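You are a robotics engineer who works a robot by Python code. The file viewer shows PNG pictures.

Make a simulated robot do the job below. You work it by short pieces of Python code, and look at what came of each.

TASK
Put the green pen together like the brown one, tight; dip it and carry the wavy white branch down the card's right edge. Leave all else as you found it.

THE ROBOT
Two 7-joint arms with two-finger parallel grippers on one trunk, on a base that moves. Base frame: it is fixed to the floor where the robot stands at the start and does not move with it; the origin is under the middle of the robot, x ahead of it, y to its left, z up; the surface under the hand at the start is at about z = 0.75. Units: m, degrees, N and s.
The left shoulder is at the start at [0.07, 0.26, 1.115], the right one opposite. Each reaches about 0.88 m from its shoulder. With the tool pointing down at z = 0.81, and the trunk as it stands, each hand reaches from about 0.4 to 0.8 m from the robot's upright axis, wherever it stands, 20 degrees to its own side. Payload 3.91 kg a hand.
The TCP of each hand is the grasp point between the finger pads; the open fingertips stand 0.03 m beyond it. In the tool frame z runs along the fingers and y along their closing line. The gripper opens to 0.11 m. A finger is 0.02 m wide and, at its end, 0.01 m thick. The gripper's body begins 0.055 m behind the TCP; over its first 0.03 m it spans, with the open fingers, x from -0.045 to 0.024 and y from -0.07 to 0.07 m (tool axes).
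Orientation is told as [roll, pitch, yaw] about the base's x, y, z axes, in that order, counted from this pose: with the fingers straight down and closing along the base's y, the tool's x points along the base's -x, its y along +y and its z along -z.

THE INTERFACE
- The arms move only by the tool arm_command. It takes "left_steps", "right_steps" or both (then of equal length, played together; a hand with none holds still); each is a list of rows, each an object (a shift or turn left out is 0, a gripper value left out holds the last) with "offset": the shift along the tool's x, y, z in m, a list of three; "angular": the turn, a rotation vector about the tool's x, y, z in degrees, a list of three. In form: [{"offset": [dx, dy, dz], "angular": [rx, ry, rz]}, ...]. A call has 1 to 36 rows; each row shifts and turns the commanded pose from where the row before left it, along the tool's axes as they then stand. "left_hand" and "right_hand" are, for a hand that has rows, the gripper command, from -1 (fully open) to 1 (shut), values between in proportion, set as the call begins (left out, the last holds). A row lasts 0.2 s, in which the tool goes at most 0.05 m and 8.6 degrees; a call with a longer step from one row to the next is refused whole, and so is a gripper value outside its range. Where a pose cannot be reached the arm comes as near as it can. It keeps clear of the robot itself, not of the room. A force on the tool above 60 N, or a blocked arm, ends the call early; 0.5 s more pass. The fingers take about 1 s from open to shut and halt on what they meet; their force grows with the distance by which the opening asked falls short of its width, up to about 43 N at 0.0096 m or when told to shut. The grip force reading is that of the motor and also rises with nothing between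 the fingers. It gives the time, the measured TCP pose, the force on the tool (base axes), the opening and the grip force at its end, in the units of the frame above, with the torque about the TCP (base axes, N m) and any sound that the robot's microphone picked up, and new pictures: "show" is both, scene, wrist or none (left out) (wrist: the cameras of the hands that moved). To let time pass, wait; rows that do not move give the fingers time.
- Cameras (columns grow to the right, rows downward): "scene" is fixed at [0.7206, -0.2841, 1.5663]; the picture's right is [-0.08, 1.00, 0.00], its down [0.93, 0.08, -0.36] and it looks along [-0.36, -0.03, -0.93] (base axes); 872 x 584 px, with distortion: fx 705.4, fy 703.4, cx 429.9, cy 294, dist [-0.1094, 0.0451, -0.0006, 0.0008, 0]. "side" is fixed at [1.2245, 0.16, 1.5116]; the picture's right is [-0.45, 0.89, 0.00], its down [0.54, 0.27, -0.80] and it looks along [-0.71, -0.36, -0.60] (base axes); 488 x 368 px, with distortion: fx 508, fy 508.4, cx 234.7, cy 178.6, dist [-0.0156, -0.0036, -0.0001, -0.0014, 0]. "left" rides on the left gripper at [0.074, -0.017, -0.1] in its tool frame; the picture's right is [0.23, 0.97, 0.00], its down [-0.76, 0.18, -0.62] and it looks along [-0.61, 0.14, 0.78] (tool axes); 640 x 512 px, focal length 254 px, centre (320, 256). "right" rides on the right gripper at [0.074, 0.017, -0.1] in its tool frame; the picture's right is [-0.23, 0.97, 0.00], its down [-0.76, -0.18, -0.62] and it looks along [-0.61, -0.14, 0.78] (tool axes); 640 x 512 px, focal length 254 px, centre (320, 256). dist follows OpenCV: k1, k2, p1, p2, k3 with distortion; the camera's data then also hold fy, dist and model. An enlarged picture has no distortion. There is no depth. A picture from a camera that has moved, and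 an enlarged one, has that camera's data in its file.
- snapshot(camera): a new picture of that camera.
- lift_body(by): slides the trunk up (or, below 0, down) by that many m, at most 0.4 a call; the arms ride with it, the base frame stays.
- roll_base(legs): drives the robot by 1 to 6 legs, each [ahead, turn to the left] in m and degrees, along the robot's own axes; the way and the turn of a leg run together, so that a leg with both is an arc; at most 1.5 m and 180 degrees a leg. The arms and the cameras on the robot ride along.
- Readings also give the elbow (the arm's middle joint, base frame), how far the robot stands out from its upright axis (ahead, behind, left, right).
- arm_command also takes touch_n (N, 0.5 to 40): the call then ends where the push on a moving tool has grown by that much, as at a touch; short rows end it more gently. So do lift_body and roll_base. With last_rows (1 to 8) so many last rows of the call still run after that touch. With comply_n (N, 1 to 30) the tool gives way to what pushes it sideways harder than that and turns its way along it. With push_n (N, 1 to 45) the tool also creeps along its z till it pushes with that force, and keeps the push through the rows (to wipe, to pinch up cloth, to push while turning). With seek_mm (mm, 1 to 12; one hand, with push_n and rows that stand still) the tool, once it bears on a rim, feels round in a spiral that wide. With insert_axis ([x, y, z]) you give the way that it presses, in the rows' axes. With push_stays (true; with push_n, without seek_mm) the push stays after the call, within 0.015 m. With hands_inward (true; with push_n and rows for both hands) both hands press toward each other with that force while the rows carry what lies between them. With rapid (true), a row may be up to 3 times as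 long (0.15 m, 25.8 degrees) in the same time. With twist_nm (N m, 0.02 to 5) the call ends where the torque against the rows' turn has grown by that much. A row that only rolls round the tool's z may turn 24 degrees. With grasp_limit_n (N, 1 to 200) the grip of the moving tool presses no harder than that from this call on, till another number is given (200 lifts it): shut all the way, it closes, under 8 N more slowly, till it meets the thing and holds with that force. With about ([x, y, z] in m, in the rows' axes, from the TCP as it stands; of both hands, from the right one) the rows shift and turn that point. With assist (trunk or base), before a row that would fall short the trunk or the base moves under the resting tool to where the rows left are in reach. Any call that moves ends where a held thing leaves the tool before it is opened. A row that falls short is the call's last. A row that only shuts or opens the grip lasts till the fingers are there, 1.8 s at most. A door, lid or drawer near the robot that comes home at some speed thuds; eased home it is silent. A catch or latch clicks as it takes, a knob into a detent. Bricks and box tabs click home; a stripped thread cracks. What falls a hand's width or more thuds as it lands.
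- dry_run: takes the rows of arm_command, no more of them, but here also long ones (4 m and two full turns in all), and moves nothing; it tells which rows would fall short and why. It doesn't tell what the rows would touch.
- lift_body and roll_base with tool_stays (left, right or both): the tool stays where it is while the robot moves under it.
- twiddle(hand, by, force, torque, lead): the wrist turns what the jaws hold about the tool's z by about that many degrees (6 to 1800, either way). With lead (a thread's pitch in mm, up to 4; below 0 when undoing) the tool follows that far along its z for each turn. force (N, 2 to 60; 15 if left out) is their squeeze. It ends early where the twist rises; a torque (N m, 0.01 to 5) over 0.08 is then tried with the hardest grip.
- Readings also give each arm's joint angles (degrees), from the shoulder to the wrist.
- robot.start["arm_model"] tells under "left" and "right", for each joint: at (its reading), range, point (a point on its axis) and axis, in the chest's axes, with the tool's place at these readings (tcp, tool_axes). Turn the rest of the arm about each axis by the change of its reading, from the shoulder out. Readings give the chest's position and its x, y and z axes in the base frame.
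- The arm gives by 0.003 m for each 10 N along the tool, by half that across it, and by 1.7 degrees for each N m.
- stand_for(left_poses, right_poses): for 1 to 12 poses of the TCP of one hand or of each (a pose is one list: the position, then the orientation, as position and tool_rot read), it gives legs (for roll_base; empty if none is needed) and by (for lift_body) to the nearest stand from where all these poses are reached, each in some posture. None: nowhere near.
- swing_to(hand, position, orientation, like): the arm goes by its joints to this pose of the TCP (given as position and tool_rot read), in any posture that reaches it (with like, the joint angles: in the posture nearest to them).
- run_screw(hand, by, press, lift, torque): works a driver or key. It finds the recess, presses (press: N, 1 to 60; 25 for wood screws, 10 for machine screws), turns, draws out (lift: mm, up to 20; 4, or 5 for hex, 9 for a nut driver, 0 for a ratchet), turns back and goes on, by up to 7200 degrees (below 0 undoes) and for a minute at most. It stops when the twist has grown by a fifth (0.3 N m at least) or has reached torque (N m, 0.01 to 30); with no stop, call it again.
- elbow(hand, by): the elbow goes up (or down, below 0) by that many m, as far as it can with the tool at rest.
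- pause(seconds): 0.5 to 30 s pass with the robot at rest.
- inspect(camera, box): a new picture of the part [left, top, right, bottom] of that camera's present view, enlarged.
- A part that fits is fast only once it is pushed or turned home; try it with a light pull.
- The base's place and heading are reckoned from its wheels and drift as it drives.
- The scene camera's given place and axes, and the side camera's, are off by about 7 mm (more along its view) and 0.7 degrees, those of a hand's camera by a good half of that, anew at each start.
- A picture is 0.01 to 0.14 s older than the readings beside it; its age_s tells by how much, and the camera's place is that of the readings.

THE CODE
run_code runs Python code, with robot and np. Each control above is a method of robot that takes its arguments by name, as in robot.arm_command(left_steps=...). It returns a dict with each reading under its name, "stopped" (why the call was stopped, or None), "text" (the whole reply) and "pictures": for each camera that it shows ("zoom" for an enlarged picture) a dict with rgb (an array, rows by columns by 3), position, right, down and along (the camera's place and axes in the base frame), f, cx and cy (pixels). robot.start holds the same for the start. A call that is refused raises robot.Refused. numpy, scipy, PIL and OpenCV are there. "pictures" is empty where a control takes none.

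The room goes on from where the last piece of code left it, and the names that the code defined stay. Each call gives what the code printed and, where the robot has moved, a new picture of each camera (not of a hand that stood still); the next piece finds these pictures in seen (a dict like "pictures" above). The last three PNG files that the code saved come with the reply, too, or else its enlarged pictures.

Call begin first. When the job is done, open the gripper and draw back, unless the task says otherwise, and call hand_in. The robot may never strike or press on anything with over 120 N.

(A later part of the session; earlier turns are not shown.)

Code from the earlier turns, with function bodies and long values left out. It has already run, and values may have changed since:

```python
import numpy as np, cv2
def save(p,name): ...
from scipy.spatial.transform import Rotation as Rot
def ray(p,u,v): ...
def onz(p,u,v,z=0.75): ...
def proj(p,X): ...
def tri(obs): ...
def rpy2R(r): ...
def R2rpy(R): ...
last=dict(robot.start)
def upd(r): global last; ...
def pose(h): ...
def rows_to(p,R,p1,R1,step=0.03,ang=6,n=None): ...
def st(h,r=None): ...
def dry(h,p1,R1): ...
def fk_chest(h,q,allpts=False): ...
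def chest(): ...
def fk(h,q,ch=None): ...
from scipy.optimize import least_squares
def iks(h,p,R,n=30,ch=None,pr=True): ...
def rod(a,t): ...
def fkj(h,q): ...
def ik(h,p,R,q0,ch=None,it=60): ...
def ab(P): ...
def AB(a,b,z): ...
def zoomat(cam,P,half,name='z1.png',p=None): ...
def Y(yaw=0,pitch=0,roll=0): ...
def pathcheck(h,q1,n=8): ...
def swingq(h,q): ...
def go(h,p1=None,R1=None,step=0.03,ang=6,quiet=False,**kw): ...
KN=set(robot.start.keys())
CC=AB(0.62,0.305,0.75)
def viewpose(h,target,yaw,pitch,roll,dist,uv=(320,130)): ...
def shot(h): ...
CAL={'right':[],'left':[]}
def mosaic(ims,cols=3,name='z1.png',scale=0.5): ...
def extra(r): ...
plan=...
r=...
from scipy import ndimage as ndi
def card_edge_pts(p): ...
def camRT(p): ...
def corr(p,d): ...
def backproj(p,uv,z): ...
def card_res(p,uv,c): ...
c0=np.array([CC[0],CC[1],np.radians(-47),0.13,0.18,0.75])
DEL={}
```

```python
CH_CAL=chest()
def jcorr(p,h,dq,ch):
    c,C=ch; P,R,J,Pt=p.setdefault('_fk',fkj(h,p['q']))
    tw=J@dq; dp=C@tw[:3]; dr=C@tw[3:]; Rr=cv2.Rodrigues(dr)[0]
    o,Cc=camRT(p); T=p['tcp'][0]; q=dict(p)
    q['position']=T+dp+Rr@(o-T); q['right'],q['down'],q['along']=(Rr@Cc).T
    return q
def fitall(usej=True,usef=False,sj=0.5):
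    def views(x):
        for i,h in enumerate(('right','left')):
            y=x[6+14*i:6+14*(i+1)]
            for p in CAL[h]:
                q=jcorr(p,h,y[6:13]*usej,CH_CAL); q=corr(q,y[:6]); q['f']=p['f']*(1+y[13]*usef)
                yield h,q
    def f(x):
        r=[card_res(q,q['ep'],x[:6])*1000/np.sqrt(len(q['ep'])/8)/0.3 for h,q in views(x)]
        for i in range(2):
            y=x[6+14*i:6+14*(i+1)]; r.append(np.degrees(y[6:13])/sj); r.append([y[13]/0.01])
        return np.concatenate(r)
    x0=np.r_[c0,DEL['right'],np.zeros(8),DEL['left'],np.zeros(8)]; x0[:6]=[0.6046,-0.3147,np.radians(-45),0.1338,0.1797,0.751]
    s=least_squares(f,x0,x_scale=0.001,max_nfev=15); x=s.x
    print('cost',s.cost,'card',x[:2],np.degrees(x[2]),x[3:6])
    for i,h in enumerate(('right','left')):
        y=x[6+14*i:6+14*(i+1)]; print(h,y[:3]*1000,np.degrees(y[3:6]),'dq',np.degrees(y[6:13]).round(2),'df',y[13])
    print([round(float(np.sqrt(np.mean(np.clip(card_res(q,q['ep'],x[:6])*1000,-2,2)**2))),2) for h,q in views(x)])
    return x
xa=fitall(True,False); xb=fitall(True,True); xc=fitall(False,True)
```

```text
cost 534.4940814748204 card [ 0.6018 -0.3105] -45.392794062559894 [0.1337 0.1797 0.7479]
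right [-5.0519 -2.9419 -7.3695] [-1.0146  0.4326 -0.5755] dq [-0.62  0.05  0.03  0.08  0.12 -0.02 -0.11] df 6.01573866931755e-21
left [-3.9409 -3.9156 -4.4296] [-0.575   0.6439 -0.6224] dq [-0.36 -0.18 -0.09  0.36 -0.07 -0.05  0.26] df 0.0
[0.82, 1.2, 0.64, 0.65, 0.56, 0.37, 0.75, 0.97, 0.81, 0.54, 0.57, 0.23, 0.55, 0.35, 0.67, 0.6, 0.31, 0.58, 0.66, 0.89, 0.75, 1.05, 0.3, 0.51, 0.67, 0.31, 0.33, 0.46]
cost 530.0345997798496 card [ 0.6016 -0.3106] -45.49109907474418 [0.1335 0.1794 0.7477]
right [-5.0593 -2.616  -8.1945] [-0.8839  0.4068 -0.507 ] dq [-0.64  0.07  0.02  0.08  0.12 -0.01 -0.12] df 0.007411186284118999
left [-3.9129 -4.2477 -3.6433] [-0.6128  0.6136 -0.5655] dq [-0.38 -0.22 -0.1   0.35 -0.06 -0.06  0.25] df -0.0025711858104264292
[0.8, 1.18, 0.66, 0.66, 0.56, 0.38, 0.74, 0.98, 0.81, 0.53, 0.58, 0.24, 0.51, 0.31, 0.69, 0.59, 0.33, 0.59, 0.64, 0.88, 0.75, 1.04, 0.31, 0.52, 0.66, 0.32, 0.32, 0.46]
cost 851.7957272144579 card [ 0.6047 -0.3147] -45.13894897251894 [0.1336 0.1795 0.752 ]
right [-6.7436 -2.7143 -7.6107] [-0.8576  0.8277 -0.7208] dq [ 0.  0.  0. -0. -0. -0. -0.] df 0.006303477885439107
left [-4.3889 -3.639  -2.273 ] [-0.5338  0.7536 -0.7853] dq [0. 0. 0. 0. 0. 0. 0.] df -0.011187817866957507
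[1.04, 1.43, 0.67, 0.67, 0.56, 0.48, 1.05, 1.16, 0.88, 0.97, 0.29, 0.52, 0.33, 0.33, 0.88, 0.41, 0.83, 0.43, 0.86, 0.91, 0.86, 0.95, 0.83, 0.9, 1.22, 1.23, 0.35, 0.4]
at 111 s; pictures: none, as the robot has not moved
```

```python
for i,h in enumerate(('right','left')):
    y=xa[6+14*i:6+14*(i+1)]
    for p in CAL[h]:
        q=corr(jcorr(p,h,y[6:13],CH_CAL),y[:6]); o,C=camRT(q); T=p['tcp'][0]
        def mv(d):
            Rr=cv2.Rodrigues(d[3:])[0]; qq=dict(q); qq['position']=T+d[:3]+Rr@(o-T); qq['right'],qq['down'],qq['along']=(Rr@C).T; return qq
        s=least_squares(lambda d:np.r_[card_res(mv(d),q['ep'],xa[:6])*1000/0.15/3,d[:3]/0.001,np.degrees(d[3:])/0.3],np.zeros(6),x_scale=0.001)
        res=card_res(mv(s.x),q['ep'],xa[:6])*1000
        Pm,Rm,_=fk(h,p['q'],CH_CAL)
        print(h,(s.x[:3]*1000).round(1),np.degrees(s.x[3:]).round(2),'rms',res.std().round(2),'age',p['age_s'],'fk-read',((Pm-T)*1000).round(1))
```

```text
right [ 1.1 -0.6 -0. ] [0.23 0.   0.12] rms 0.14 age 0.022 fk-read [ 1.2  1.1 -2. ]
right [ 1.3 -0.   0.3] [ 0.17 -0.08 -0.01] rms 0.13 age 0.036 fk-read [-0.3  1.5 -0.4]
right [ 0.4 -1.3 -0.7] [0.26 0.13 0.22] rms 0.2 age 0.033 fk-read [-0.2  1.2 -0.8]
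right [-0.1  0.5 -0.8] [-0.21  0.17  0.05] rms 0.14 age 0.047 fk-read [ 1.3  2.7 -0.3]
right [ 1.8  0.7 -0.6] [-0.06  0.44  0.22] rms 0.19 age 0.028 fk-read [-0.3  1.6 -1.7]
right [ 0.5  0.7 -0.8] [-0.21  0.13  0.06] rms 0.15 age 0.042 fk-read [-0.1  2.1 -3. ]
right [0.3 0.  0.5] [-0.4   0.22 -0.09] rms 0.17 age 0.039 fk-read [-0.6  2.   0.2]
right [ 0.7 -0.1  1.4] [-0.4  -0.06 -0.15] rms 0.13 age 0.02 fk-read [-0.5  1.7 -0.6]
right [-1.3  1.2  0.9] [-0.21 -0.23 -0.07] rms 0.15 age 0.034 fk-read [1.3 0.7 0.1]
right [-1.   0.1  1.1] [-0.36 -0.49  0.1 ] rms 0.13 age 0.031 fk-read [-0.4  1.5 -0.1]
right [-1.4  0.5 -0.2] [ 0.01 -0.36 -0.01] rms 0.15 age 0.028 fk-read [-0.5  1.6  1.6]
right [-1.   0.2  0.3] [-0.06 -0.26 -0.11] rms 0.17 age 0.025 fk-read [1.1 2.6 0.3]
right [-0.3  2.  -0.4] [-0.35 -0.09  0.04] rms 0.15 age 0.019 fk-read [-0.7  2.7 -2.5]
right [-0.  -0.3  0.6] [0.1  0.24 0.01] rms 0.15 age 0.047 fk-read [-0.3  2.9  1.3]
left [-1.5 -0.2 -0.7] [-0.15 -0.21  0.05] rms 0.13 age 0.015 fk-read [ 1.6  3.1 -0.7]
left [-0.2 -0.4 -0.4] [0.01 0.08 0.16] rms 0.11 age 0.046 fk-read [ 1.1  3.  -0.9]
left [-0.7  0.3  0.4] [-0.03 -0.33  0.02] rms 0.12 age 0.027 fk-read [ 0.9  2.6 -0.2]
left [-0.1 -0.8  0.4] [-0.    0.02  0.05] rms 0.11 age 0.024 fk-read [ 0.7  4.  -1.3]
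left [0.2 0.8 0.8] [ 0.04 -0.19 -0.01] rms 0.16 age 0.022 fk-read [-0.4  2.5 -0.4]
left [-1.4  0.1 -1.1] [-0.06 -0.01  0.04] rms 0.11 age 0.019 fk-read [ 0.1  2.3 -1. ]
left [0.3 0.3 0.9] [-0.23 -0.27  0.08] rms 0.14 age 0.016 fk-read [-0.8  2.2 -2.9]
left [-0.2 -0.1  0.8] [-0.46 -0.27  0.02] rms 0.13 age 0.03 fk-read [ 1.1  2.9 -0.6]
left [ 0.1  1.2 -0.5] [-0.28 -0.02 -0.01] rms 0.13 age 0.044 fk-read [ 0.2  2.7 -0.1]
left [0.1 0.7 1.3] [-0.3   0.03  0.09] rms 0.13 age 0.024 fk-read [0.9 2.4 1.2]
left [ 1.3  1.8 -0.2] [-0.32  0.28  0.1 ] rms 0.13 age 0.038 fk-read [-0.1  2.2 -0.2]
left [0.5 1.2 0.2] [-0.28  0.15  0.  ] rms 0.19 age 0.035 fk-read [-0.2  2.5  0.7]
left [-0.3  1.3  0.5] [-0.29 -0.11  0.01] rms 0.15 age 0.045 fk-read [-0.1  2.   1.4]
left [ 0.2 -0.1 -0.5] [ 0.08 -0.17  0.28] rms 0.11 age 0.024 fk-read [0.4 3.2 0.4]
at 111 s; pictures: none, as the robot has not moved
```

```python
P,R=viewpose('left',CC,-20,0,0,0.24,(320,140))
r=go('left',P,R)
steps=[(0,0,0),(0.001,0,0),(0.001,0,0),(-0.001,0,0),(-0.001,0,0),(0,0.0005,0),(0,0.0005,0),(0,-0.0005,0),(0,-0.0005,0),(0,0,0.0005),(0,0,0.0005),(0,0,-0.0005),(0,0,-0.0005)]
T=[];cum=np.zeros(3)
for s_ in steps:
    r=upd(robot.arm_command(left_steps=[{'offset':list(s_)},{'offset':[0,0,0]},{'offset':[0,0,0]}])); cum=cum+s_
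    p=shot('left'); p['ep']=card_edge_pts(p); p['cum']=cum.copy(); T.append(p)
base=corr(T[0],xa[20:26]); o,C=camRT(base); T0,Rt=T[0]['tcp']
out=[]
for p in T:
    def mv(d):
        Rr=cv2.Rodrigues(d[3:])[0]; qq=dict(base); qq['position']=T0+d[:3]+Rr@(o-T0); qq['right'],qq['down'],qq['along']=(Rr@C).T; return qq
    if not out:
        s=least_squares(lambda d:card_res(mv(d),p['ep'],xa[:6])*1000,np.zeros(6),x_scale=0.001); d0=s.x
    s=least_squares(lambda d:card_res(mv(np.r_[d,d0[3:]]),p['ep'],xa[:6])*1000,d0[:3],x_scale=0.001)
    out.append(s.x)
    print('cmd',p['cum']*1000,'seen',(Rt.T@(s.x-out[0])*1000).round(2),'read',(Rt.T@(p['tcp'][0]-T0)*1000).round(2),R2rpy(p['tcp'][1]).round(1))
```

```text
left ab [0.6366 0.3042 0.8835] rpy [0.2, 0.2, -74.9] F [0.0, 0.0, -0.7] w 0.1097 J [ 105   -4 -109   81  -73   18  143] 
cmd [0. 0. 0.] seen [0. 0. 0.] read [0. 0. 0.] [  0.2   0.2 -75. ]
cmd [1. 0. 0.] seen [0.66 0.06 0.12] read [0.7  0.08 0.1 ] [  0.2   0.2 -75. ]
cmd [2. 0. 0.] seen [1.69 0.11 0.32] read [ 2.   -0.91  0.4 ] [  0.2   0.2 -75. ]
cmd [1. 0. 0.] seen [1.69 0.13 0.37] read [ 1.91 -0.94  0.4 ] [  0.2   0.2 -75. ]
cmd [0. 0. 0.] seen [ 0.07 -0.1   0.48] read [ 0.23 -0.87 -0.  ] [  0.2   0.2 -75. ]
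cmd [0.  0.5 0. ] seen [-0.32  0.83  0.73] read [-0.45  0.5   0.1 ] [  0.2   0.2 -75. ]
cmd [0. 1. 0.] seen [-0.32  0.79  0.72] read [-0.45  0.5   0.1 ] [  0.2   0.2 -75. ]
cmd [0.  0.5 0. ] seen [-0.33  0.8   0.71] read [-0.45  0.5   0.1 ] [  0.2   0.2 -75. ]
cmd [0. 0. 0.] seen [-0.33  0.77  0.71] read [-0.45  0.5   0.1 ] [  0.2   0.2 -75. ]
cmd [0.  0.  0.5] seen [ 0.53 -0.12  0.78] read [ 1.04 -1.17 -0.4 ] [  0.2   0.2 -75. ]
cmd [0. 0. 1.] seen [ 0.57 -0.1   0.88] read [ 1.11 -1.05 -0.3 ] [  0.2   0.2 -75. ]
cmd [0.  0.  0.5] seen [ 0.57 -0.12  0.86] read [ 1.11 -1.05 -0.3 ] [  0.2   0.2 -75. ]
cmd [0. 0. 0.] seen [ 0.57 -0.12  0.86] read [ 1.01 -1.07 -0.3 ] [  0.2   0.2 -75. ]
at 122 s; pictures: scene, left, side
```

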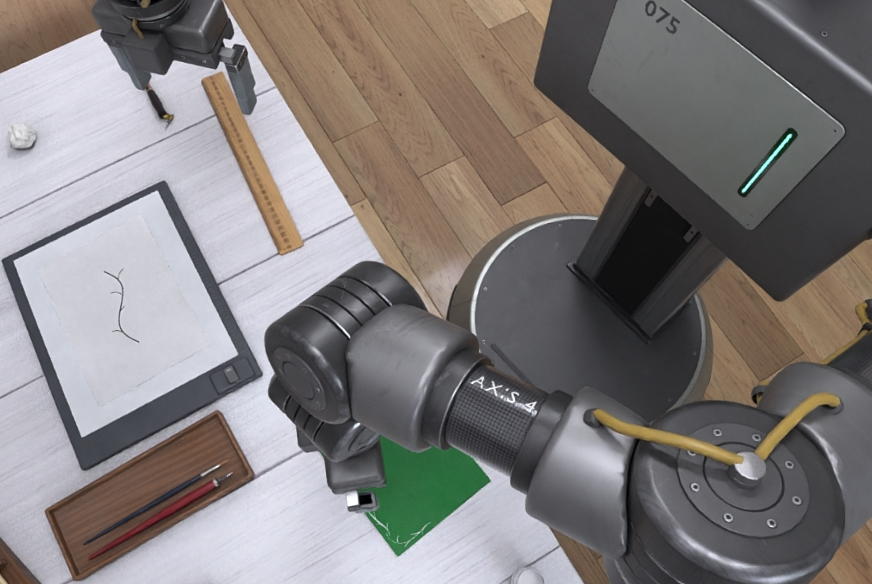

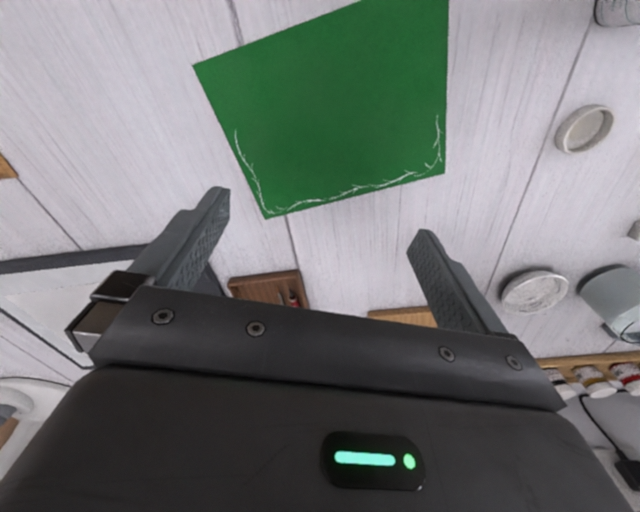

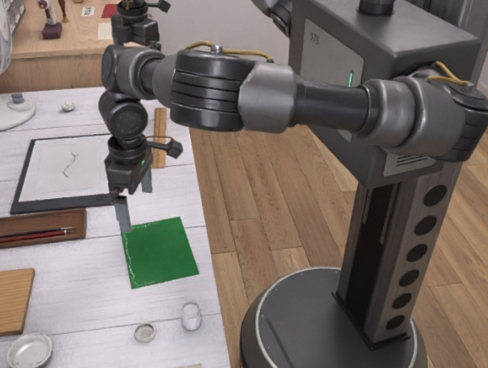

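```python
from scipy.sparse import lil_matrix
VIEWS=[(h,p) for h in ('right','left') for p in CAL[h]]
def perturb(q,T,d):
    o,C=camRT(q); Rr=cv2.Rodrigues(np.array(d[3:],float))[0]; qq=dict(q); qq['position']=T+d[:3]+Rr@(o-T); qq['right'],qq['down'],qq['along']=(Rr@C).T; return qq
def fitlat(sj=0.3,sp=0.0005,sr=0.15,sf=1e-5):
    NG=8+28
    def f(x):
        r=[]
        tilt=cv2.Rodrigues(np.array([x[6],x[7],0.]))[0]
        for k,(h,p) in enumerate(VIEWS):
            i=0 if h=='right' else 1; y=x[8+14*i:8+14*(i+1)]; d=x[NG+6*k:NG+6*k+6]
            q=corr(jcorr(p,h,y[6:13],CH_CAL),y[:6]); q['f']=p['f']*(1+y[13]); q=perturb(q,p['tcp'][0],d)
            q=perturb(q,CC,np.r_[0,0,0,x[6],x[7],0])
            r+= [card_res(q,p['ep'][::2],x[:6])*1000/0.3,d[:3]/sp,np.degrees(d[3:])/sr]
        for i in range(2):
            y=x[8+14*i:8+14*(i+1)]; r+=[np.degrees(y[6:13])/sj,[y[13]/sf],y[:3]/0.005,np.degrees(y[3:6])/0.5]
        r.append(np.degrees(x[6:8])/0.2)
        return np.concatenate(r)
    x0=np.r_[xc[:6],0,0,DEL['right'],np.zeros(8),DEL['left'],np.zeros(8),np.zeros(6*len(VIEWS))]
    n=len(f(x0)); Sp=lil_matrix((n,len(x0)),dtype=int); Sp[:,:NG]=1; j=0
    for k,(h,p) in enumerate(VIEWS):
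        m=len(p['ep'][::2])+6; Sp[j:j+m,NG+6*k:NG+6*k+6]=1; j+=m
    from scipy.optimize._numdiff import approx_derivative,group_columns
    g=group_columns(Sp); x=x0
    for it in range(4):
        r=f(x); J=approx_derivative(f,x,method='2-point',abs_step=1e-6,sparsity=(Sp,g)).toarray(); H=J.T@J; x=x-np.linalg.solve(H,J.T@r)
    sd=np.sqrt(np.diag(np.linalg.inv(H)))
    print('cost',(f(x)**2).sum().round(),'card',x[:2],np.degrees(x[2]),x[3:6],'tilt',np.degrees(x[6:8]))
    for i,h in enumerate(('right','left')):
        y=x[8+14*i:8+14*(i+1)]; s_=sd[8+14*i:8+14*(i+1)]; print(h,(y[:3]*1000).round(2),np.degrees(y[3:6]).round(2),'sd',(s_[:3]*1000).round(2),np.degrees(s_[3:6]).round(2),'dq',np.degrees(y[6:13]).round(2),'df',round(y[13],4))
    D=x[NG:].reshape(-1,6); print('lat',(D[:,:3].std(0)*1000).round(2),np.degrees(D[:,3:].std(0)).round(2))
    return x
x1=fitlat(0.001); x2=fitlat(0.3); x3=fitlat(0.001,sf=0.01)
```

```text
cost 592.0 card [ 0.605  -0.3145] -46.43673468802322 [0.1334 0.1792 0.7519] tilt [0.3148 0.2123]
right [-4.91 -1.91 -5.71] [-0.62 -0.01  0.16] sd [0.33 0.59 0.88] [0.06 0.12 0.13] dq [ 0.  0. -0. -0. -0. -0. -0.] df 0.0
left [-4.19 -3.05 -3.22] [-0.27  0.11  0.31] sd [0.34 0.58 0.87] [0.06 0.12 0.13] dq [-0. -0. -0.  0. -0.  0. -0.] df 0.0
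lat [0.52 0.6  0.7 ] [0.11 0.1  0.06]
cost 556.0 card [ 0.604  -0.3134] -46.44617199268549 [0.1334 0.1793 0.7492] tilt [0.0856 0.111 ]
right [-4.79 -2.06 -5.43] [-0.64  0.04  0.1 ] sd [0.49 0.69 0.99] [0.06 0.19 0.23] dq [-0.29  0.08 -0.09 -0.04  0.12 -0.02 -0.  ] df 0.0
left [-4.1  -3.65 -2.61] [-0.31  0.23  0.21] sd [0.48 0.68 0.97] [0.06 0.19 0.23] dq [-0.07 -0.13 -0.2   0.12  0.15  0.08  0.01] df 0.0
lat [0.45 0.47 0.68] [0.09 0.09 0.06]
cost 591.0 card [ 0.605  -0.3145] -46.44025483708752 [0.1333 0.1791 0.7518] tilt [0.3263 0.2242]
right [-4.92 -2.02 -5.8 ] [-0.62 -0.01  0.16] sd [0.33 0.59 0.89] [0.06 0.12 0.13] dq [ 0.  0. -0. -0. -0. -0. -0.] df 0.0013
left [-4.19 -3.16 -3.34] [-0.27  0.11  0.32] sd [0.34 0.59 0.89] [0.06 0.12 0.13] dq [-0. -0. -0.  0. -0.  0. -0.] df 0.0015
lat [0.52 0.6  0.7 ] [0.11 0.1  0.06]
at 122 s; pictures: none, as the robot has not moved
```

```python
DEL={'right':(x1[8:14]+x2[8:14])/2,'left':(x1[22:28]+x2[22:28])/2}
def cshot(h):
    return corr(shot(h),DEL[h])
def czoom(h,P,half,name='z1.png'):
    p=cshot(h); u,v=proj(p,P); H,W=512,640; hv=half*H/W
    u=np.clip(u,half,W-half); v=np.clip(v,hv,H-hv)
    z=robot.inspect(camera=h,box=[int(round(u-half)),int(round(v-hv)),int(round(u+half)),int(round(v+hv))])['pictures']['zoom']
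    z['tcp']=p['tcp']; z=corr(z,DEL[h])
    if name: save(z,name)
    return z
def grip(h,val,n=5,**kw):
    r=upd(robot.arm_command(**{h+'_steps':[{'offset':[0,0,0]}]*n,h+'_hand':val},**kw)); print(h,'w',r[h+'_width'],'gf',r[h+'_finger_force'],'F',r[h+'_ft_force'],r['stopped'] or ''); extra(r); return r
def draw(p,polys,name=None,col=(255,0,0)):
    im=np.ascontiguousarray(p['rgb'].copy())
    for poly in polys:
        pts=np.array([proj(p,X) for X in poly])
        if len(pts)==1: cv2.drawMarker(im,tuple(int(round(x)) for x in pts[0]),col,cv2.MARKER_CROSS,12,1)
        else: cv2.polylines(im,[np.round(pts*16).astype(np.int32)],False,col,1,cv2.LINE_AA,4)
    if name: save(im,name)
    return im
def fingerpolys(h,tcp=None,w=None):
    T,R=tcp or pose(h); w=last[h+'_width'] if w is None else w; out=[]
    for s in(1,-1):
        y0=s*w/2;y1=s*(w/2+0.01)
        for poly in ([(.01,y0,-.01),(.01,y0,.03),(-.01,y0,.03),(-.01,y0,-.01)],[(.01,y0,.03),(.01,y1,.03),(.01,y1,-.01)],[(.01,y0,0),(-.01,y0,0)]):
            out.append([T+R@np.array(x) for x in poly])
    return out
r=go('left',AB(0.62,0.36,0.92),Y(-30,0))
FZ={}
for h in('left','right'):
    grip(h,0.55,6); T,R=pose(h); z=czoom(h,T+R@[0,0,0.015],70,None); FZ[h]=z; draw(z,fingerpolys(h),'z1.png' if h=='left' else 'z2.png')
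print(FZ['left']['f'],FZ['left']['cx'],FZ['left']['cy'],FZ['left']['along'],cshot('left')['along'])
```

```text
left ab [0.62   0.3603 0.9186] rpy [0.0, -0.2, -84.9] F [0.4, 0.1, -0.5] w 0.1097 J [ 112    5 -111   93  -69   21  136] 
left w 0.0253 gf 0.0 F [-0.7, 0.8, 0.5] 
   > left_mean force: [0.08, -0.21, 0.09]
   > right_mean force: [0.13, 0.12, -0.04]
right w 0.0248 gf 0.0 F [-0.2, -0.9, -1.0] 
   > left_mean force: [0.03, 0.08, -0.04]
   > right_mean force: [-0.01, -0.05, 0.07]
1163.6 283.4 333.7 [ 0.1999 -0.5965 -0.7773] [ 0.1999 -0.5965 -0.7773]
at 128 s; pictures: scene, right, left, side, z1.png, z2.png
```

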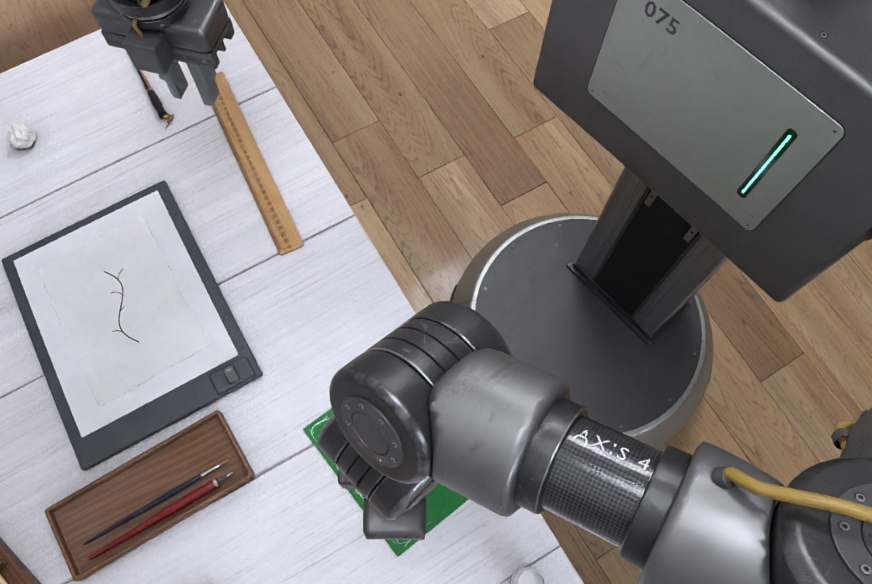

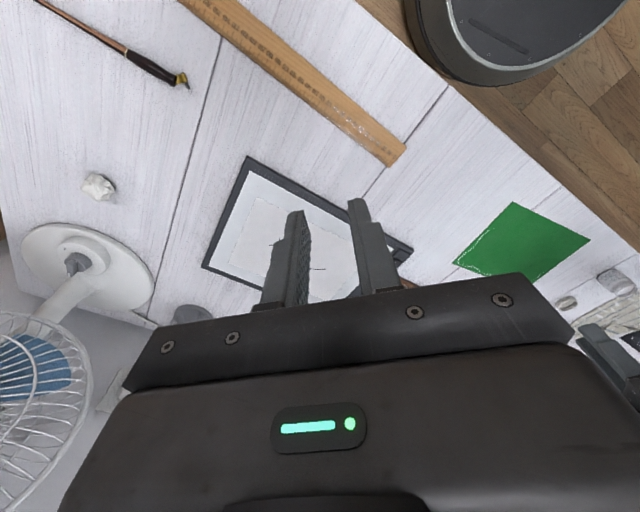

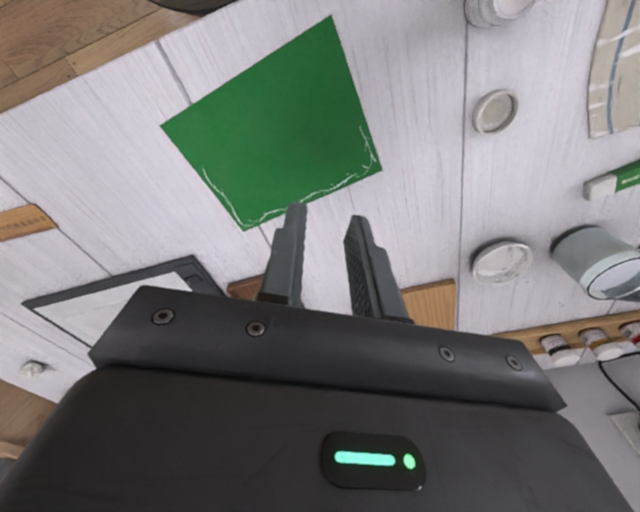

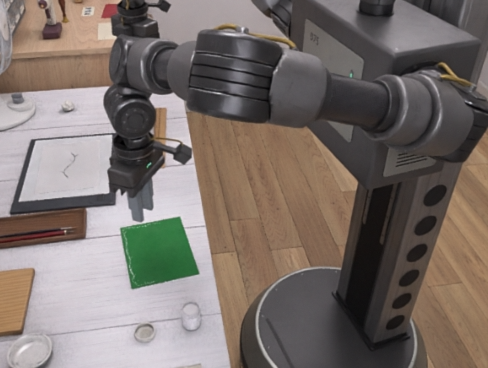

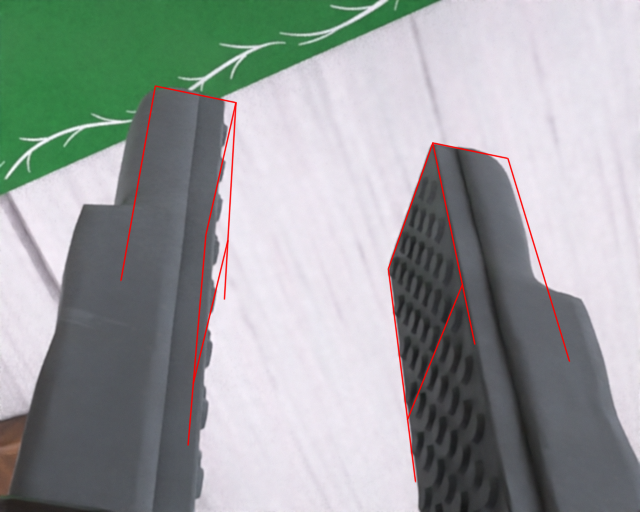

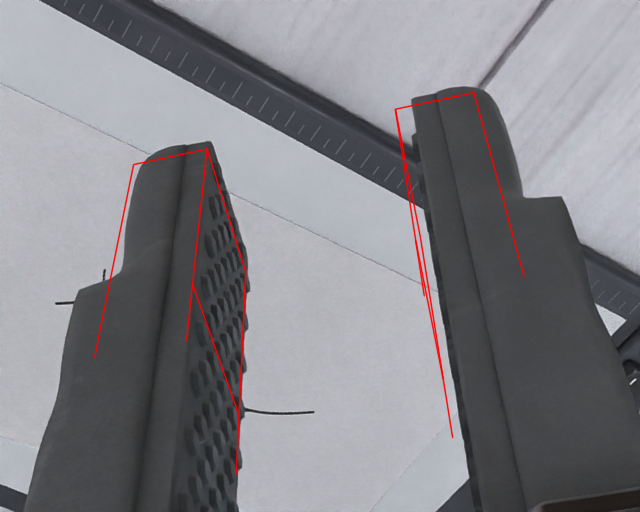

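```python
FW={h:last[h+'_width'] for h in FZ}
FO={}
ims=[]
for h in('left','right'):
    grip(h,-1,6); T,R=pose(h)
    for s in(-1,1):
        z=czoom(h,T+R@[0,s*0.055,0.03],54,None); FO[h,s]=z; z['w']=last[h+'_width']
        pts=[proj(z,T+R@np.array([x,s*(z['w']/2+0.00075),0.03])) for x in(0.01,-0.01)]
        print(h,s,np.round(pts,1))
        ims.append(draw(z,[[T+R@np.array([x,s*(z['w']/2+0.00075),0.03])] for x in(0.01,-0.01)]))
mosaic(ims[:2],2,'z1.png',1); mosaic(ims[2:],2,'z2.png',1)
```

```text
left w 0.1096 gf 0.1 F [0.3, 0.7, 0.8] 
   > left_mean force: [0.08, 0.09, -0.06]
   > right_mean force: [0.02, -0.12, -0.23]
left -1 [[315.9 156.2]
 [313.4 342.5]]
left 1 [[366.9 179.6]
 [281.5 330.6]]
right w 0.1101 gf 0.1 F [0.9, 0.6, 0.9] 
   > left_mean force: [0.07, 0.11, 0.05]
   > right_mean force: [-0.07, -0.04, -0.04]
right -1 [[275.6 182.2]
 [352.7 329.8]]
right 1 [[328.3 161.5]
 [325.4 341.4]]
at 132 s; pictures: scene, right, left, side, z1.png, z2.png
```

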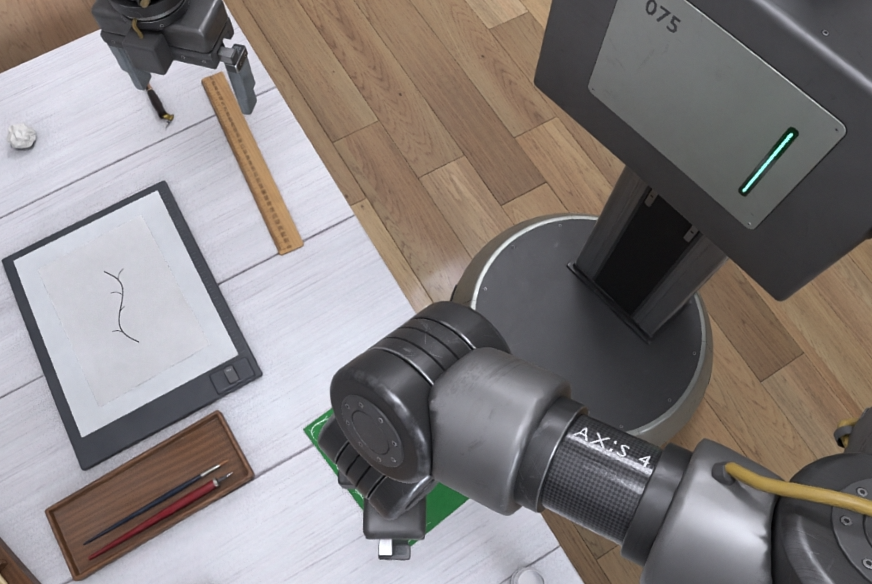

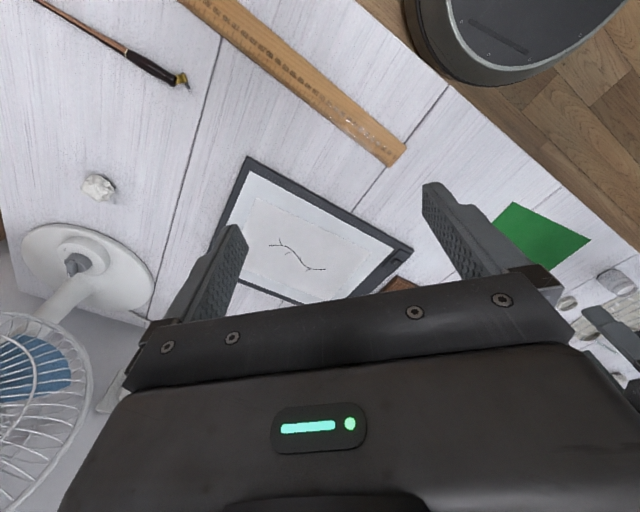

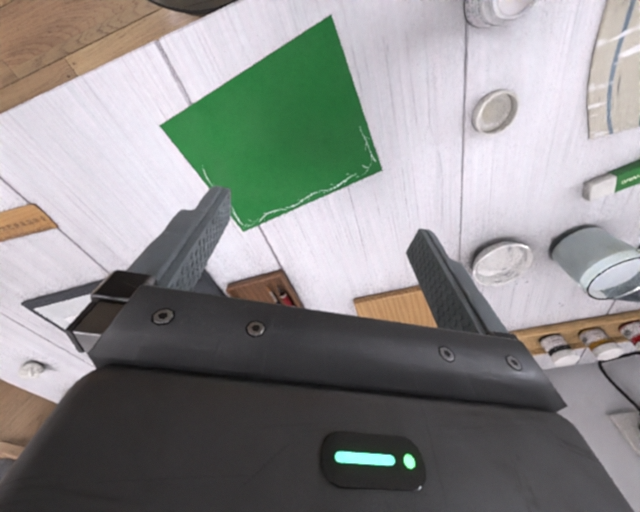

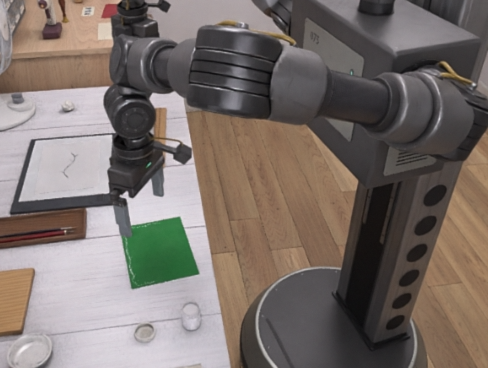

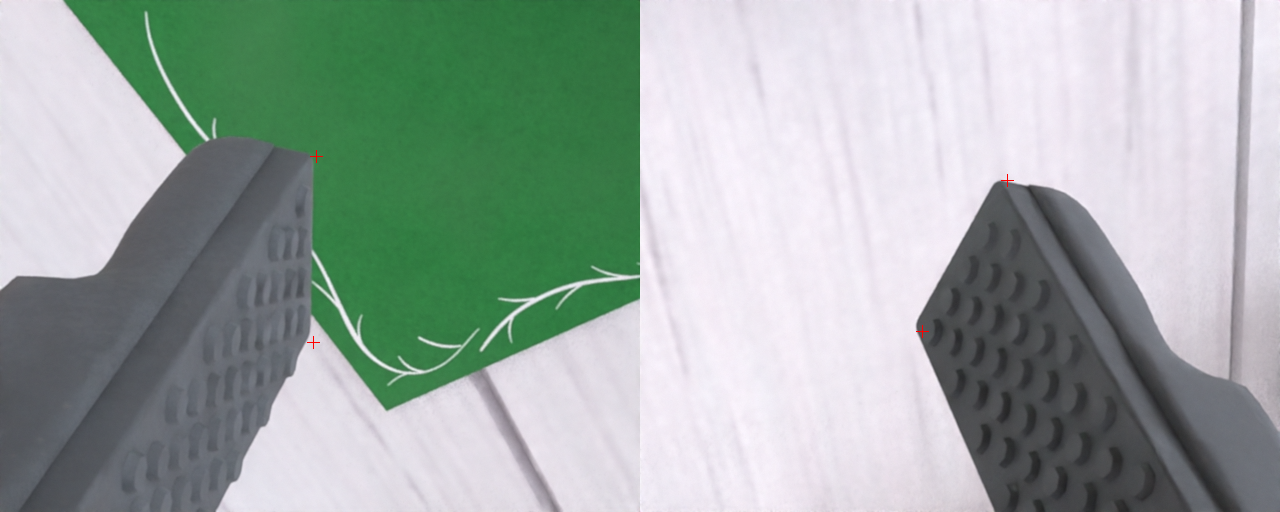

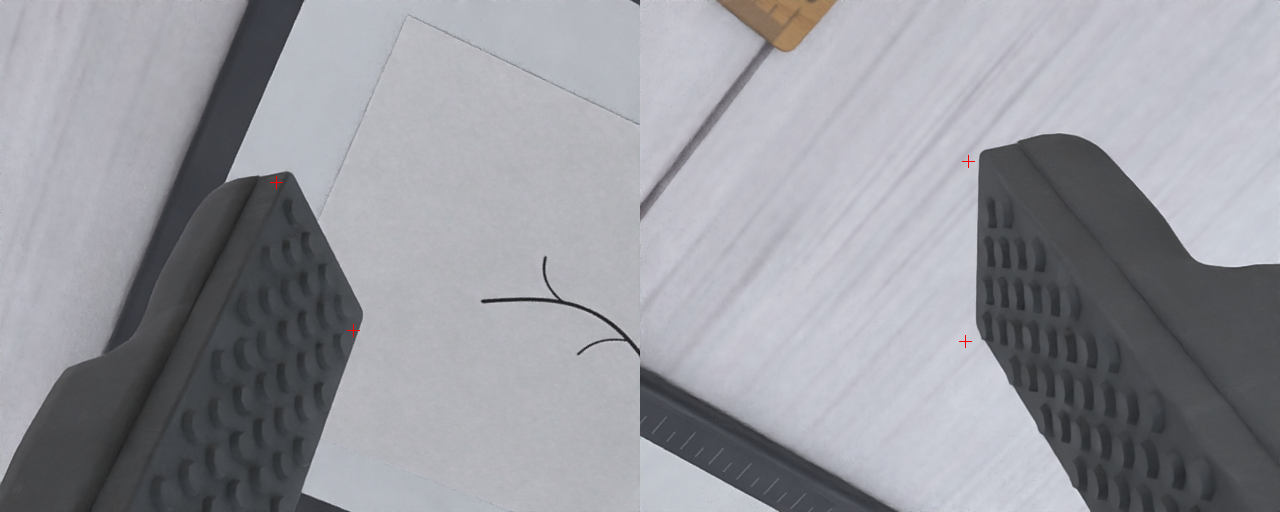

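```python
NOM={}
for h in CAL:
    A=[];B=[]
    for p in CAL[h]:
        o,C=camRT(p); T,R=p['tcp']; A.append(R.T@(o-T)); B.append(R.T@C)
    A=np.array(A); Rm=Rot.from_matrix(np.array(B)).mean()
    print(h,(A.mean(0)*1000).round(2),(A.std(0)*1000).round(2),np.degrees((Rm.inv()*Rot.from_matrix(np.array(B))).as_rotvec().std(0)).round(3))
    NOM[h]=(A.mean(0),Rm.as_matrix())
for k,z in list(FO.items())+list(FZ.items()):
    o,C=camRT(z); T,R=z['tcp']; print(k,(R.T@(o-T)*1000).round(2))
print(robot.snapshot(camera='right')['text'])
```

```text
right [  73.58   17.35 -101.27] [1.19 1.11 0.92] [0.074 0.09  0.081]
left [ 73.27 -16.67 -99.46] [1.15 1.   0.94] [0.09  0.084 0.089]
('left', -1) [ 76.89 -22.79 -99.25]
('left', 1) [ 76.89 -22.79 -99.25]
('right', -1) [  80.28   14.64 -104.19]
('right', 1) [  80.28   14.64 -104.19]
left [ 76.98 -22.68 -99.15]
right [  80.37   14.86 -104.1 ]
taken
at 132 s; pictures: none, as the robot has not moved
```

```python
def mount(h,d):
    t,C=NOM[h]; return t+C@d[:3],C@cv2.Rodrigues(np.array(d[3:6],float))[0]
def fromtcp(p,h,d,tcp=None):
    T,R=tcp or p['tcp']; t,C=mount(h,d); q=dict(p); q['position']=T+R@t; q['right'],q['down'],q['along']=(R@C).T; return q
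FOBS=[('left',FO['left',-1],-1,.01,.1097,313,154),('left',FO['left',-1],-1,-.01,.1097,310,338),('left',FO['left',1],1,.01,.1097,360,178),('left',FO['left',1],1,-.01,.1097,275,326),
('right',FO['right',-1],-1,.01,.11,290,169),('right',FO['right',-1],-1,-.01,.11,365,316),('right',FO['right',1],1,.01,.11,340,149),('right',FO['right',1],1,-.01,.11,336,329),
('left',FZ['left'],-1,.01,.025,225,101),('left',FZ['left'],1,.01,.025,434,143),('left',FZ['left'],1,-.01,.025,388,268),('right',FZ['right'],-1,.01,.025,211,141),('right',FZ['right'],1,.01,.025,412,97)]
def fitlat2(sj=0.001,sp=0.0005,sr=0.12):
    NG=8+28
    def f(x):
        r=[]
        for k,(h,p) in enumerate(VIEWS):
            i=0 if h=='right' else 1; y=x[8+14*i:8+14*(i+1)]; d=x[NG+6*k:NG+6*k+6]
            q=jcorr(fromtcp(p,h,y[:6]),h,y[6:13],CH_CAL); q=perturb(q,p['tcp'][0],d)
            q=perturb(q,CC,np.r_[0,0,0,x[6],x[7],0])
            r+= [card_res(q,p['ep'][::2],x[:6])*1000/0.3,d[:3]/sp,np.degrees(d[3:])/sr]
        for i in range(2):
            y=x[8+14*i:8+14*(i+1)]; r+=[np.degrees(y[6:13])/sj,y[:3]/0.005,np.degrees(y[3:6])/0.5]
        r.append(np.degrees(x[6:8])/0.2); sb,dz=x[21],x[35]; r.append([(sb-0.0007)/0.0005,dz/0.0002])
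        for h,z,s,xx,w,u,v in FOBS:
            i=0 if h=='right' else 1; q=fromtcp(z,h,x[8+14*i:14+14*i],(np.zeros(3),np.eye(3)))
            r.append((proj(q,[xx,s*(w/2+sb),0.03+dz])-[u,v])/2)
        return np.concatenate(r)
    x0=np.r_[x1[:6],0,0,DEL['right'],np.zeros(8),DEL['left'],np.zeros(8),np.zeros(6*len(VIEWS))]
    n=len(f(x0)); Sp=lil_matrix((n,len(x0)),dtype=int); Sp[:,:NG]=1; j=0
    for k,(h,p) in enumerate(VIEWS):
        m=len(p['ep'][::2])+6; Sp[j:j+m,NG+6*k:NG+6*k+6]=1; j+=m
    from scipy.optimize._numdiff import approx_derivative,group_columns
    g=group_columns(Sp); x=x0
    for it in range(4):
        r=f(x); J=approx_derivative(f,x,method='2-point',abs_step=1e-6,sparsity=(Sp,g)).toarray(); H=J.T@J; x=x-np.linalg.solve(H,J.T@r)
    sd=np.sqrt(np.diag(np.linalg.inv(H)))
    print('cost',(f(x)**2).sum().round(),'card',x[:2],np.degrees(x[2]),x[3:6],'tilt',np.degrees(x[6:8]),'sb,dz',x[21],x[35])
    for i,h in enumerate(('right','left')):
        y=x[8+14*i:8+14*(i+1)]; s_=sd[8+14*i:8+14*(i+1)]; print(h,(y[:3]*1000).round(2),np.degrees(y[3:6]).round(2),'sd',(s_[:3]*1000).round(2),np.degrees(s_[3:6]).round(2),'dq',np.degrees(y[6:13]).round(2))
    D=x[NG:].reshape(-1,6); print('lat',(D[:,:3].std(0)*1000).round(2),np.degrees(D[:,3:].std(0)).round(2)); print('fing',(f(x)[-26:]*2).round(1))
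    return x
x4=fitlat2(); x5=fitlat2(0.2)
```

```text
cost 570.0 card [ 0.6057 -0.3141] -46.32851578400902 [0.1345 0.1806 0.7504] tilt [0.334  0.2027] sb,dz 0.0008278564177131218 -1.593899149197702e-05
right [-5.43 -1.72 -6.23] [-0.59  0.07  0.08] sd [0.22 0.21 0.37] [0.05 0.07 0.06] dq [-0.  0. -0. -0. -0. -0.  0.]
left [-4.75 -3.51 -4.08] [-0.29  0.24  0.26] sd [0.22 0.21 0.36] [0.05 0.07 0.06] dq [-0.  0. -0.  0. -0.  0. -0.]
lat [0.51 0.47 0.52] [0.06 0.06 0.07]
fing [-0.2  0.4  0.3  1.5 -2.3 -0.9 -1.5  1.2 -2.2  1.  -1.1  2.1  0.8 -0.6
  0.9  0.1  1.4 -2.  -1.9 -1.7 -0.1 -1.6 -1.8 -1.6 -0.4 -0.3]
cost 558.0 card [ 0.6051 -0.3135] -46.39563023385797 [0.1346 0.1808 0.7493] tilt [0.2367 0.079 ] sb,dz 0.0008124223309386333 -8.056877760926112e-06
right [-5.48 -1.75 -6.29] [-0.62  0.09  0.06] sd [0.26 0.22 0.39] [0.05 0.09 0.08] dq [-0.13  0.    0.   -0.06 -0.07  0.07  0.04]
left [-4.76 -3.56 -3.92] [-0.29  0.24  0.27] sd [0.25 0.22 0.38] [0.06 0.09 0.08] dq [-0.1   0.05  0.03  0.01 -0.03  0.08 -0.09]
lat [0.47 0.4  0.51] [0.05 0.06 0.07]
fing [-0.7  0.6 -0.2  1.9 -1.9 -0.8 -1.1  1.5 -2.   0.4 -0.9  1.4  0.5 -0.4
  0.5  0.1  1.4 -1.9 -1.9 -1.6 -0.1 -1.4 -1.6 -1.9 -0.5 -0.4]
at 132 s; pictures: none, as the robot has not moved
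```

```python
xm=(x4+x5)/2
MD={'right':xm[8:14],'left':xm[22:28]}
def cshot(h):
    return fromtcp(shot(h),h,MD[h])
def czoom(h,P,half,name='z1.png'):
    p=fromtcp(dict(f=254.5,cx=320,cy=256,tcp=pose(h)),h,MD[h]); u,v=proj(p,P); H,W=512,640; hv=half*H/W
    u=np.clip(u,half,W-half); v=np.clip(v,hv,H-hv)
    z=robot.inspect(camera=h,box=[int(round(u-half)),int(round(v-hv)),int(round(u+half)),int(round(v+hv))])['pictures']['zoom']
    z['tcp']=p['tcp']; z=fromtcp(z,h,MD[h])
    if name: save(z,name)
    return z
CARD=xm[:6].copy()
def cardframe(c):
    # X to the reader's right, Yc up (away)
    up=np.array([np.cos(c[2]),np.sin(c[2]),0]); rt=np.array([np.sin(c[2]),-np.cos(c[2]),0]); return np.array([c[0],c[1],c[5]]),rt,up
def fitcard(p,c,free_z=False):
    ep=card_edge_pts(p)
    def mk(x): return np.r_[x[:3],c[3:5],x[3] if free_z else c[5]]
    s=least_squares(lambda x:card_res(p,ep,mk(x))*1000,np.r_[c[:3],c[5]],x_scale=[.001,.001,.01,.001],loss='soft_l1',f_scale=0.3)
    return mk(s.x),float(np.sqrt(np.mean(np.clip(s.fun,-1,1)**2)))
def rectify(p,c,x0,x1,y0,y1,res=0.0002):
    o,rt,up=cardframe(c); xs=np.arange(x0,x1,res); ys=np.arange(y1,y0,-res)
    G=o+xs[None,:,None]*rt+ys[:,None,None]*up; oc,C=camRT(p); D=(G-oc)@C
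    mx=(p['cx']+p['f']*D[...,0]/D[...,2]).astype(np.float32); my=(p['cy']+p['f']*D[...,1]/D[...,2]).astype(np.float32)
    return cv2.remap(p['rgb'],mx,my,cv2.INTER_CUBIC)
P,R=viewpose('left',CC,-15,-10,0,0.25,(320,130)); r=go('left',P,R)
p=cshot('left'); c,e=fitcard(p,CARD,True); print(c,e)
z=czoom('left',CC,150,None)
save(rectify(z,c,-0.1,0.1,-0.077,0.077),'z1.png')
JAR=AB(0.575,0.515,0.77)
P,R=viewpose('left',JAR,-15,0,0,0.16,(320,130)); r=go('left',P,R)
J1=czoom('left',JAR,80,'z2.png')
P,R=viewpose('left',JAR,-40,-35,0,0.20,(320,200)); print(ab(P)); r=go('left',P,R)
J2=czoom('left',JAR,60,'z3.png')
```

```text
left ab [0.6178 0.3113 0.8953] rpy [-0.3, -10.1, -70.0] F [0.8, 0.2, 0.1] w 0.1096 J [ 108    2 -108   99  -66    6  160] 
[ 0.6062 -0.3148 -0.8103  0.1345  0.1807  0.7502] 0.16090439229027403
left ab [0.6165 0.514  0.8253] rpy [0.0, 0.1, -70.2] F [0.0, 0.5, -0.5] w 0.1096 J [ 104   22 -121   95  -64   11  134] 
[0.5306 0.5488 0.8277]
left ab [0.5303 0.5492 0.8282] rpy [0.4, -35.3, -95.0] F [0.7, 0.9, 0.0] w 0.1096 J [  97   60 -118  126  -35  -15   94]
at 138 s; pictures: scene, left, side, z1.png, z2.png, z3.png
```

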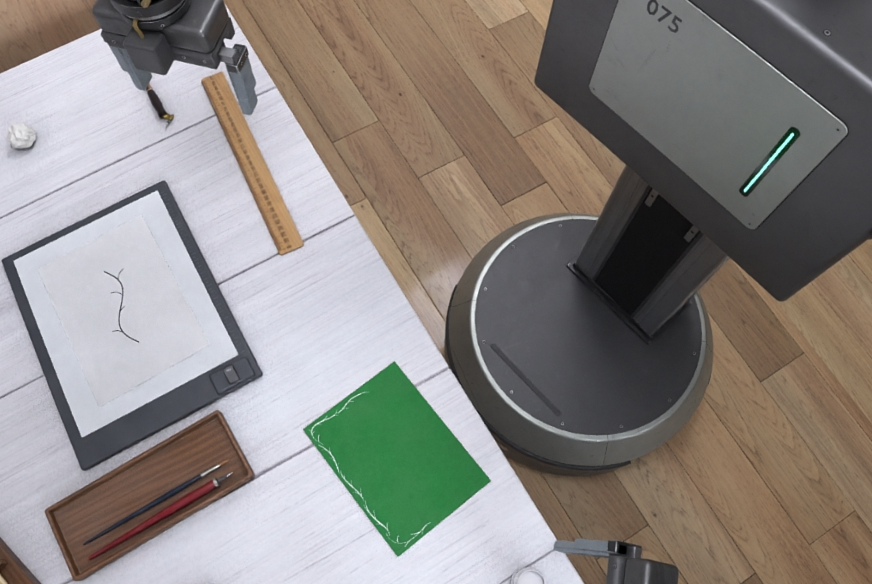

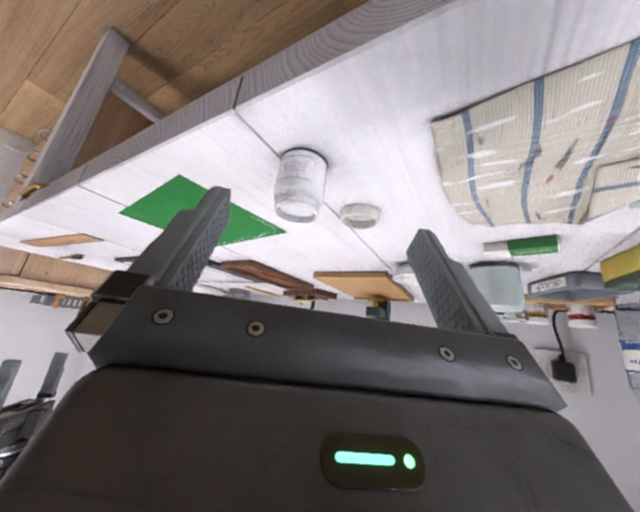

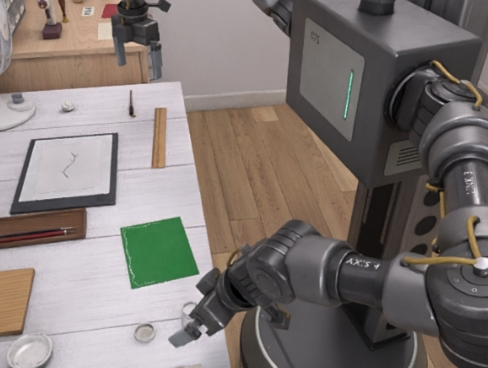

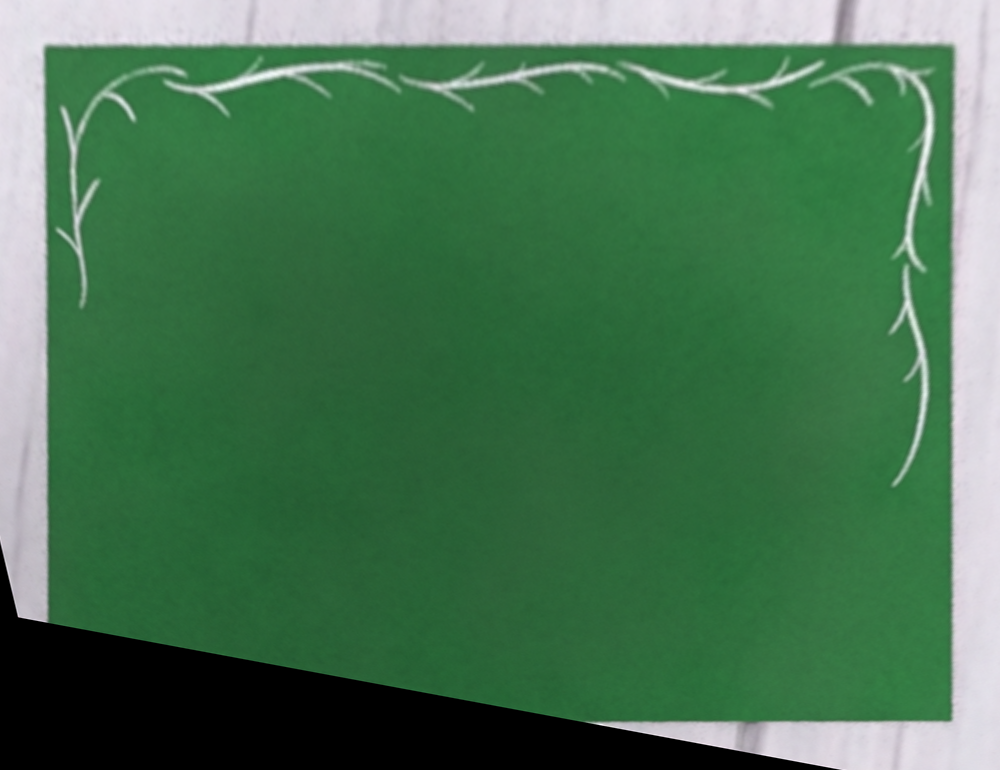

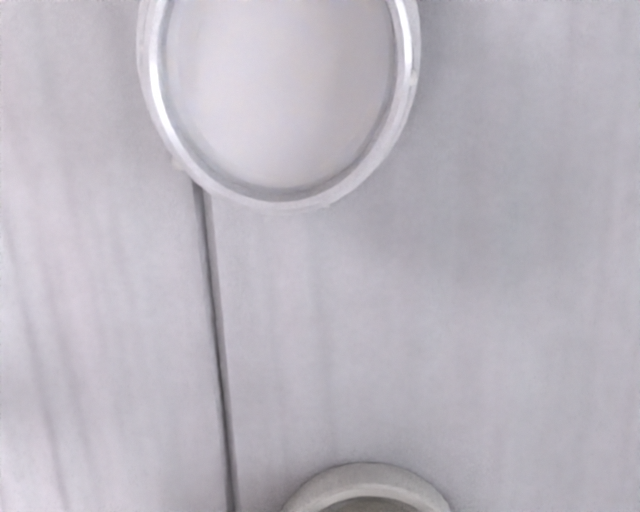

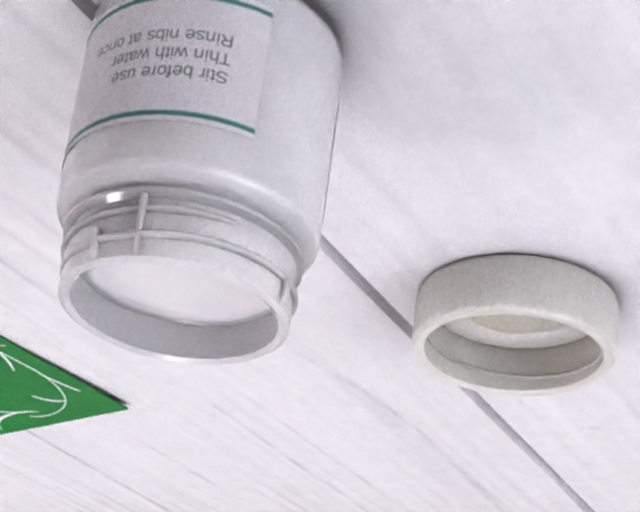

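```python
p,R=pose('left'); r=go('left',p+[0,0,0.09],None)
r=go('left',AB(0.55,0.66,0.98),Y(-25,-10))
s0=robot.start['pictures']; sd=robot.snapshot(camera='side')['pictures']['side']; sc=robot.snapshot(camera='scene')['pictures']['scene']
mosaic([cv2.resize(i,(400,400),interpolation=cv2.INTER_CUBIC) for i in (s0['side']['rgb'][290:350,160:220],sd['rgb'][290:350,160:220],s0['scene']['rgb'][524:584,498:558],sc['rgb'][524:584,498:558])],2,'z1.png',1)
```

```text
left ab [0.5308 0.5492 0.9207] rpy [0.4, -35.1, -94.9] F [0.6, 0.6, -0.9] w 0.1096 J [ 112   60 -115  131  -45   -6  106] 
left ab [0.5503 0.6594 0.9787] rpy [-0.1, -9.8, -80.3] F [0.6, -0.7, 0.2] w 0.1096 J [ 125   50 -119  108  -73   18  109]
at 140 s; pictures: scene, left, side, z1.png
```

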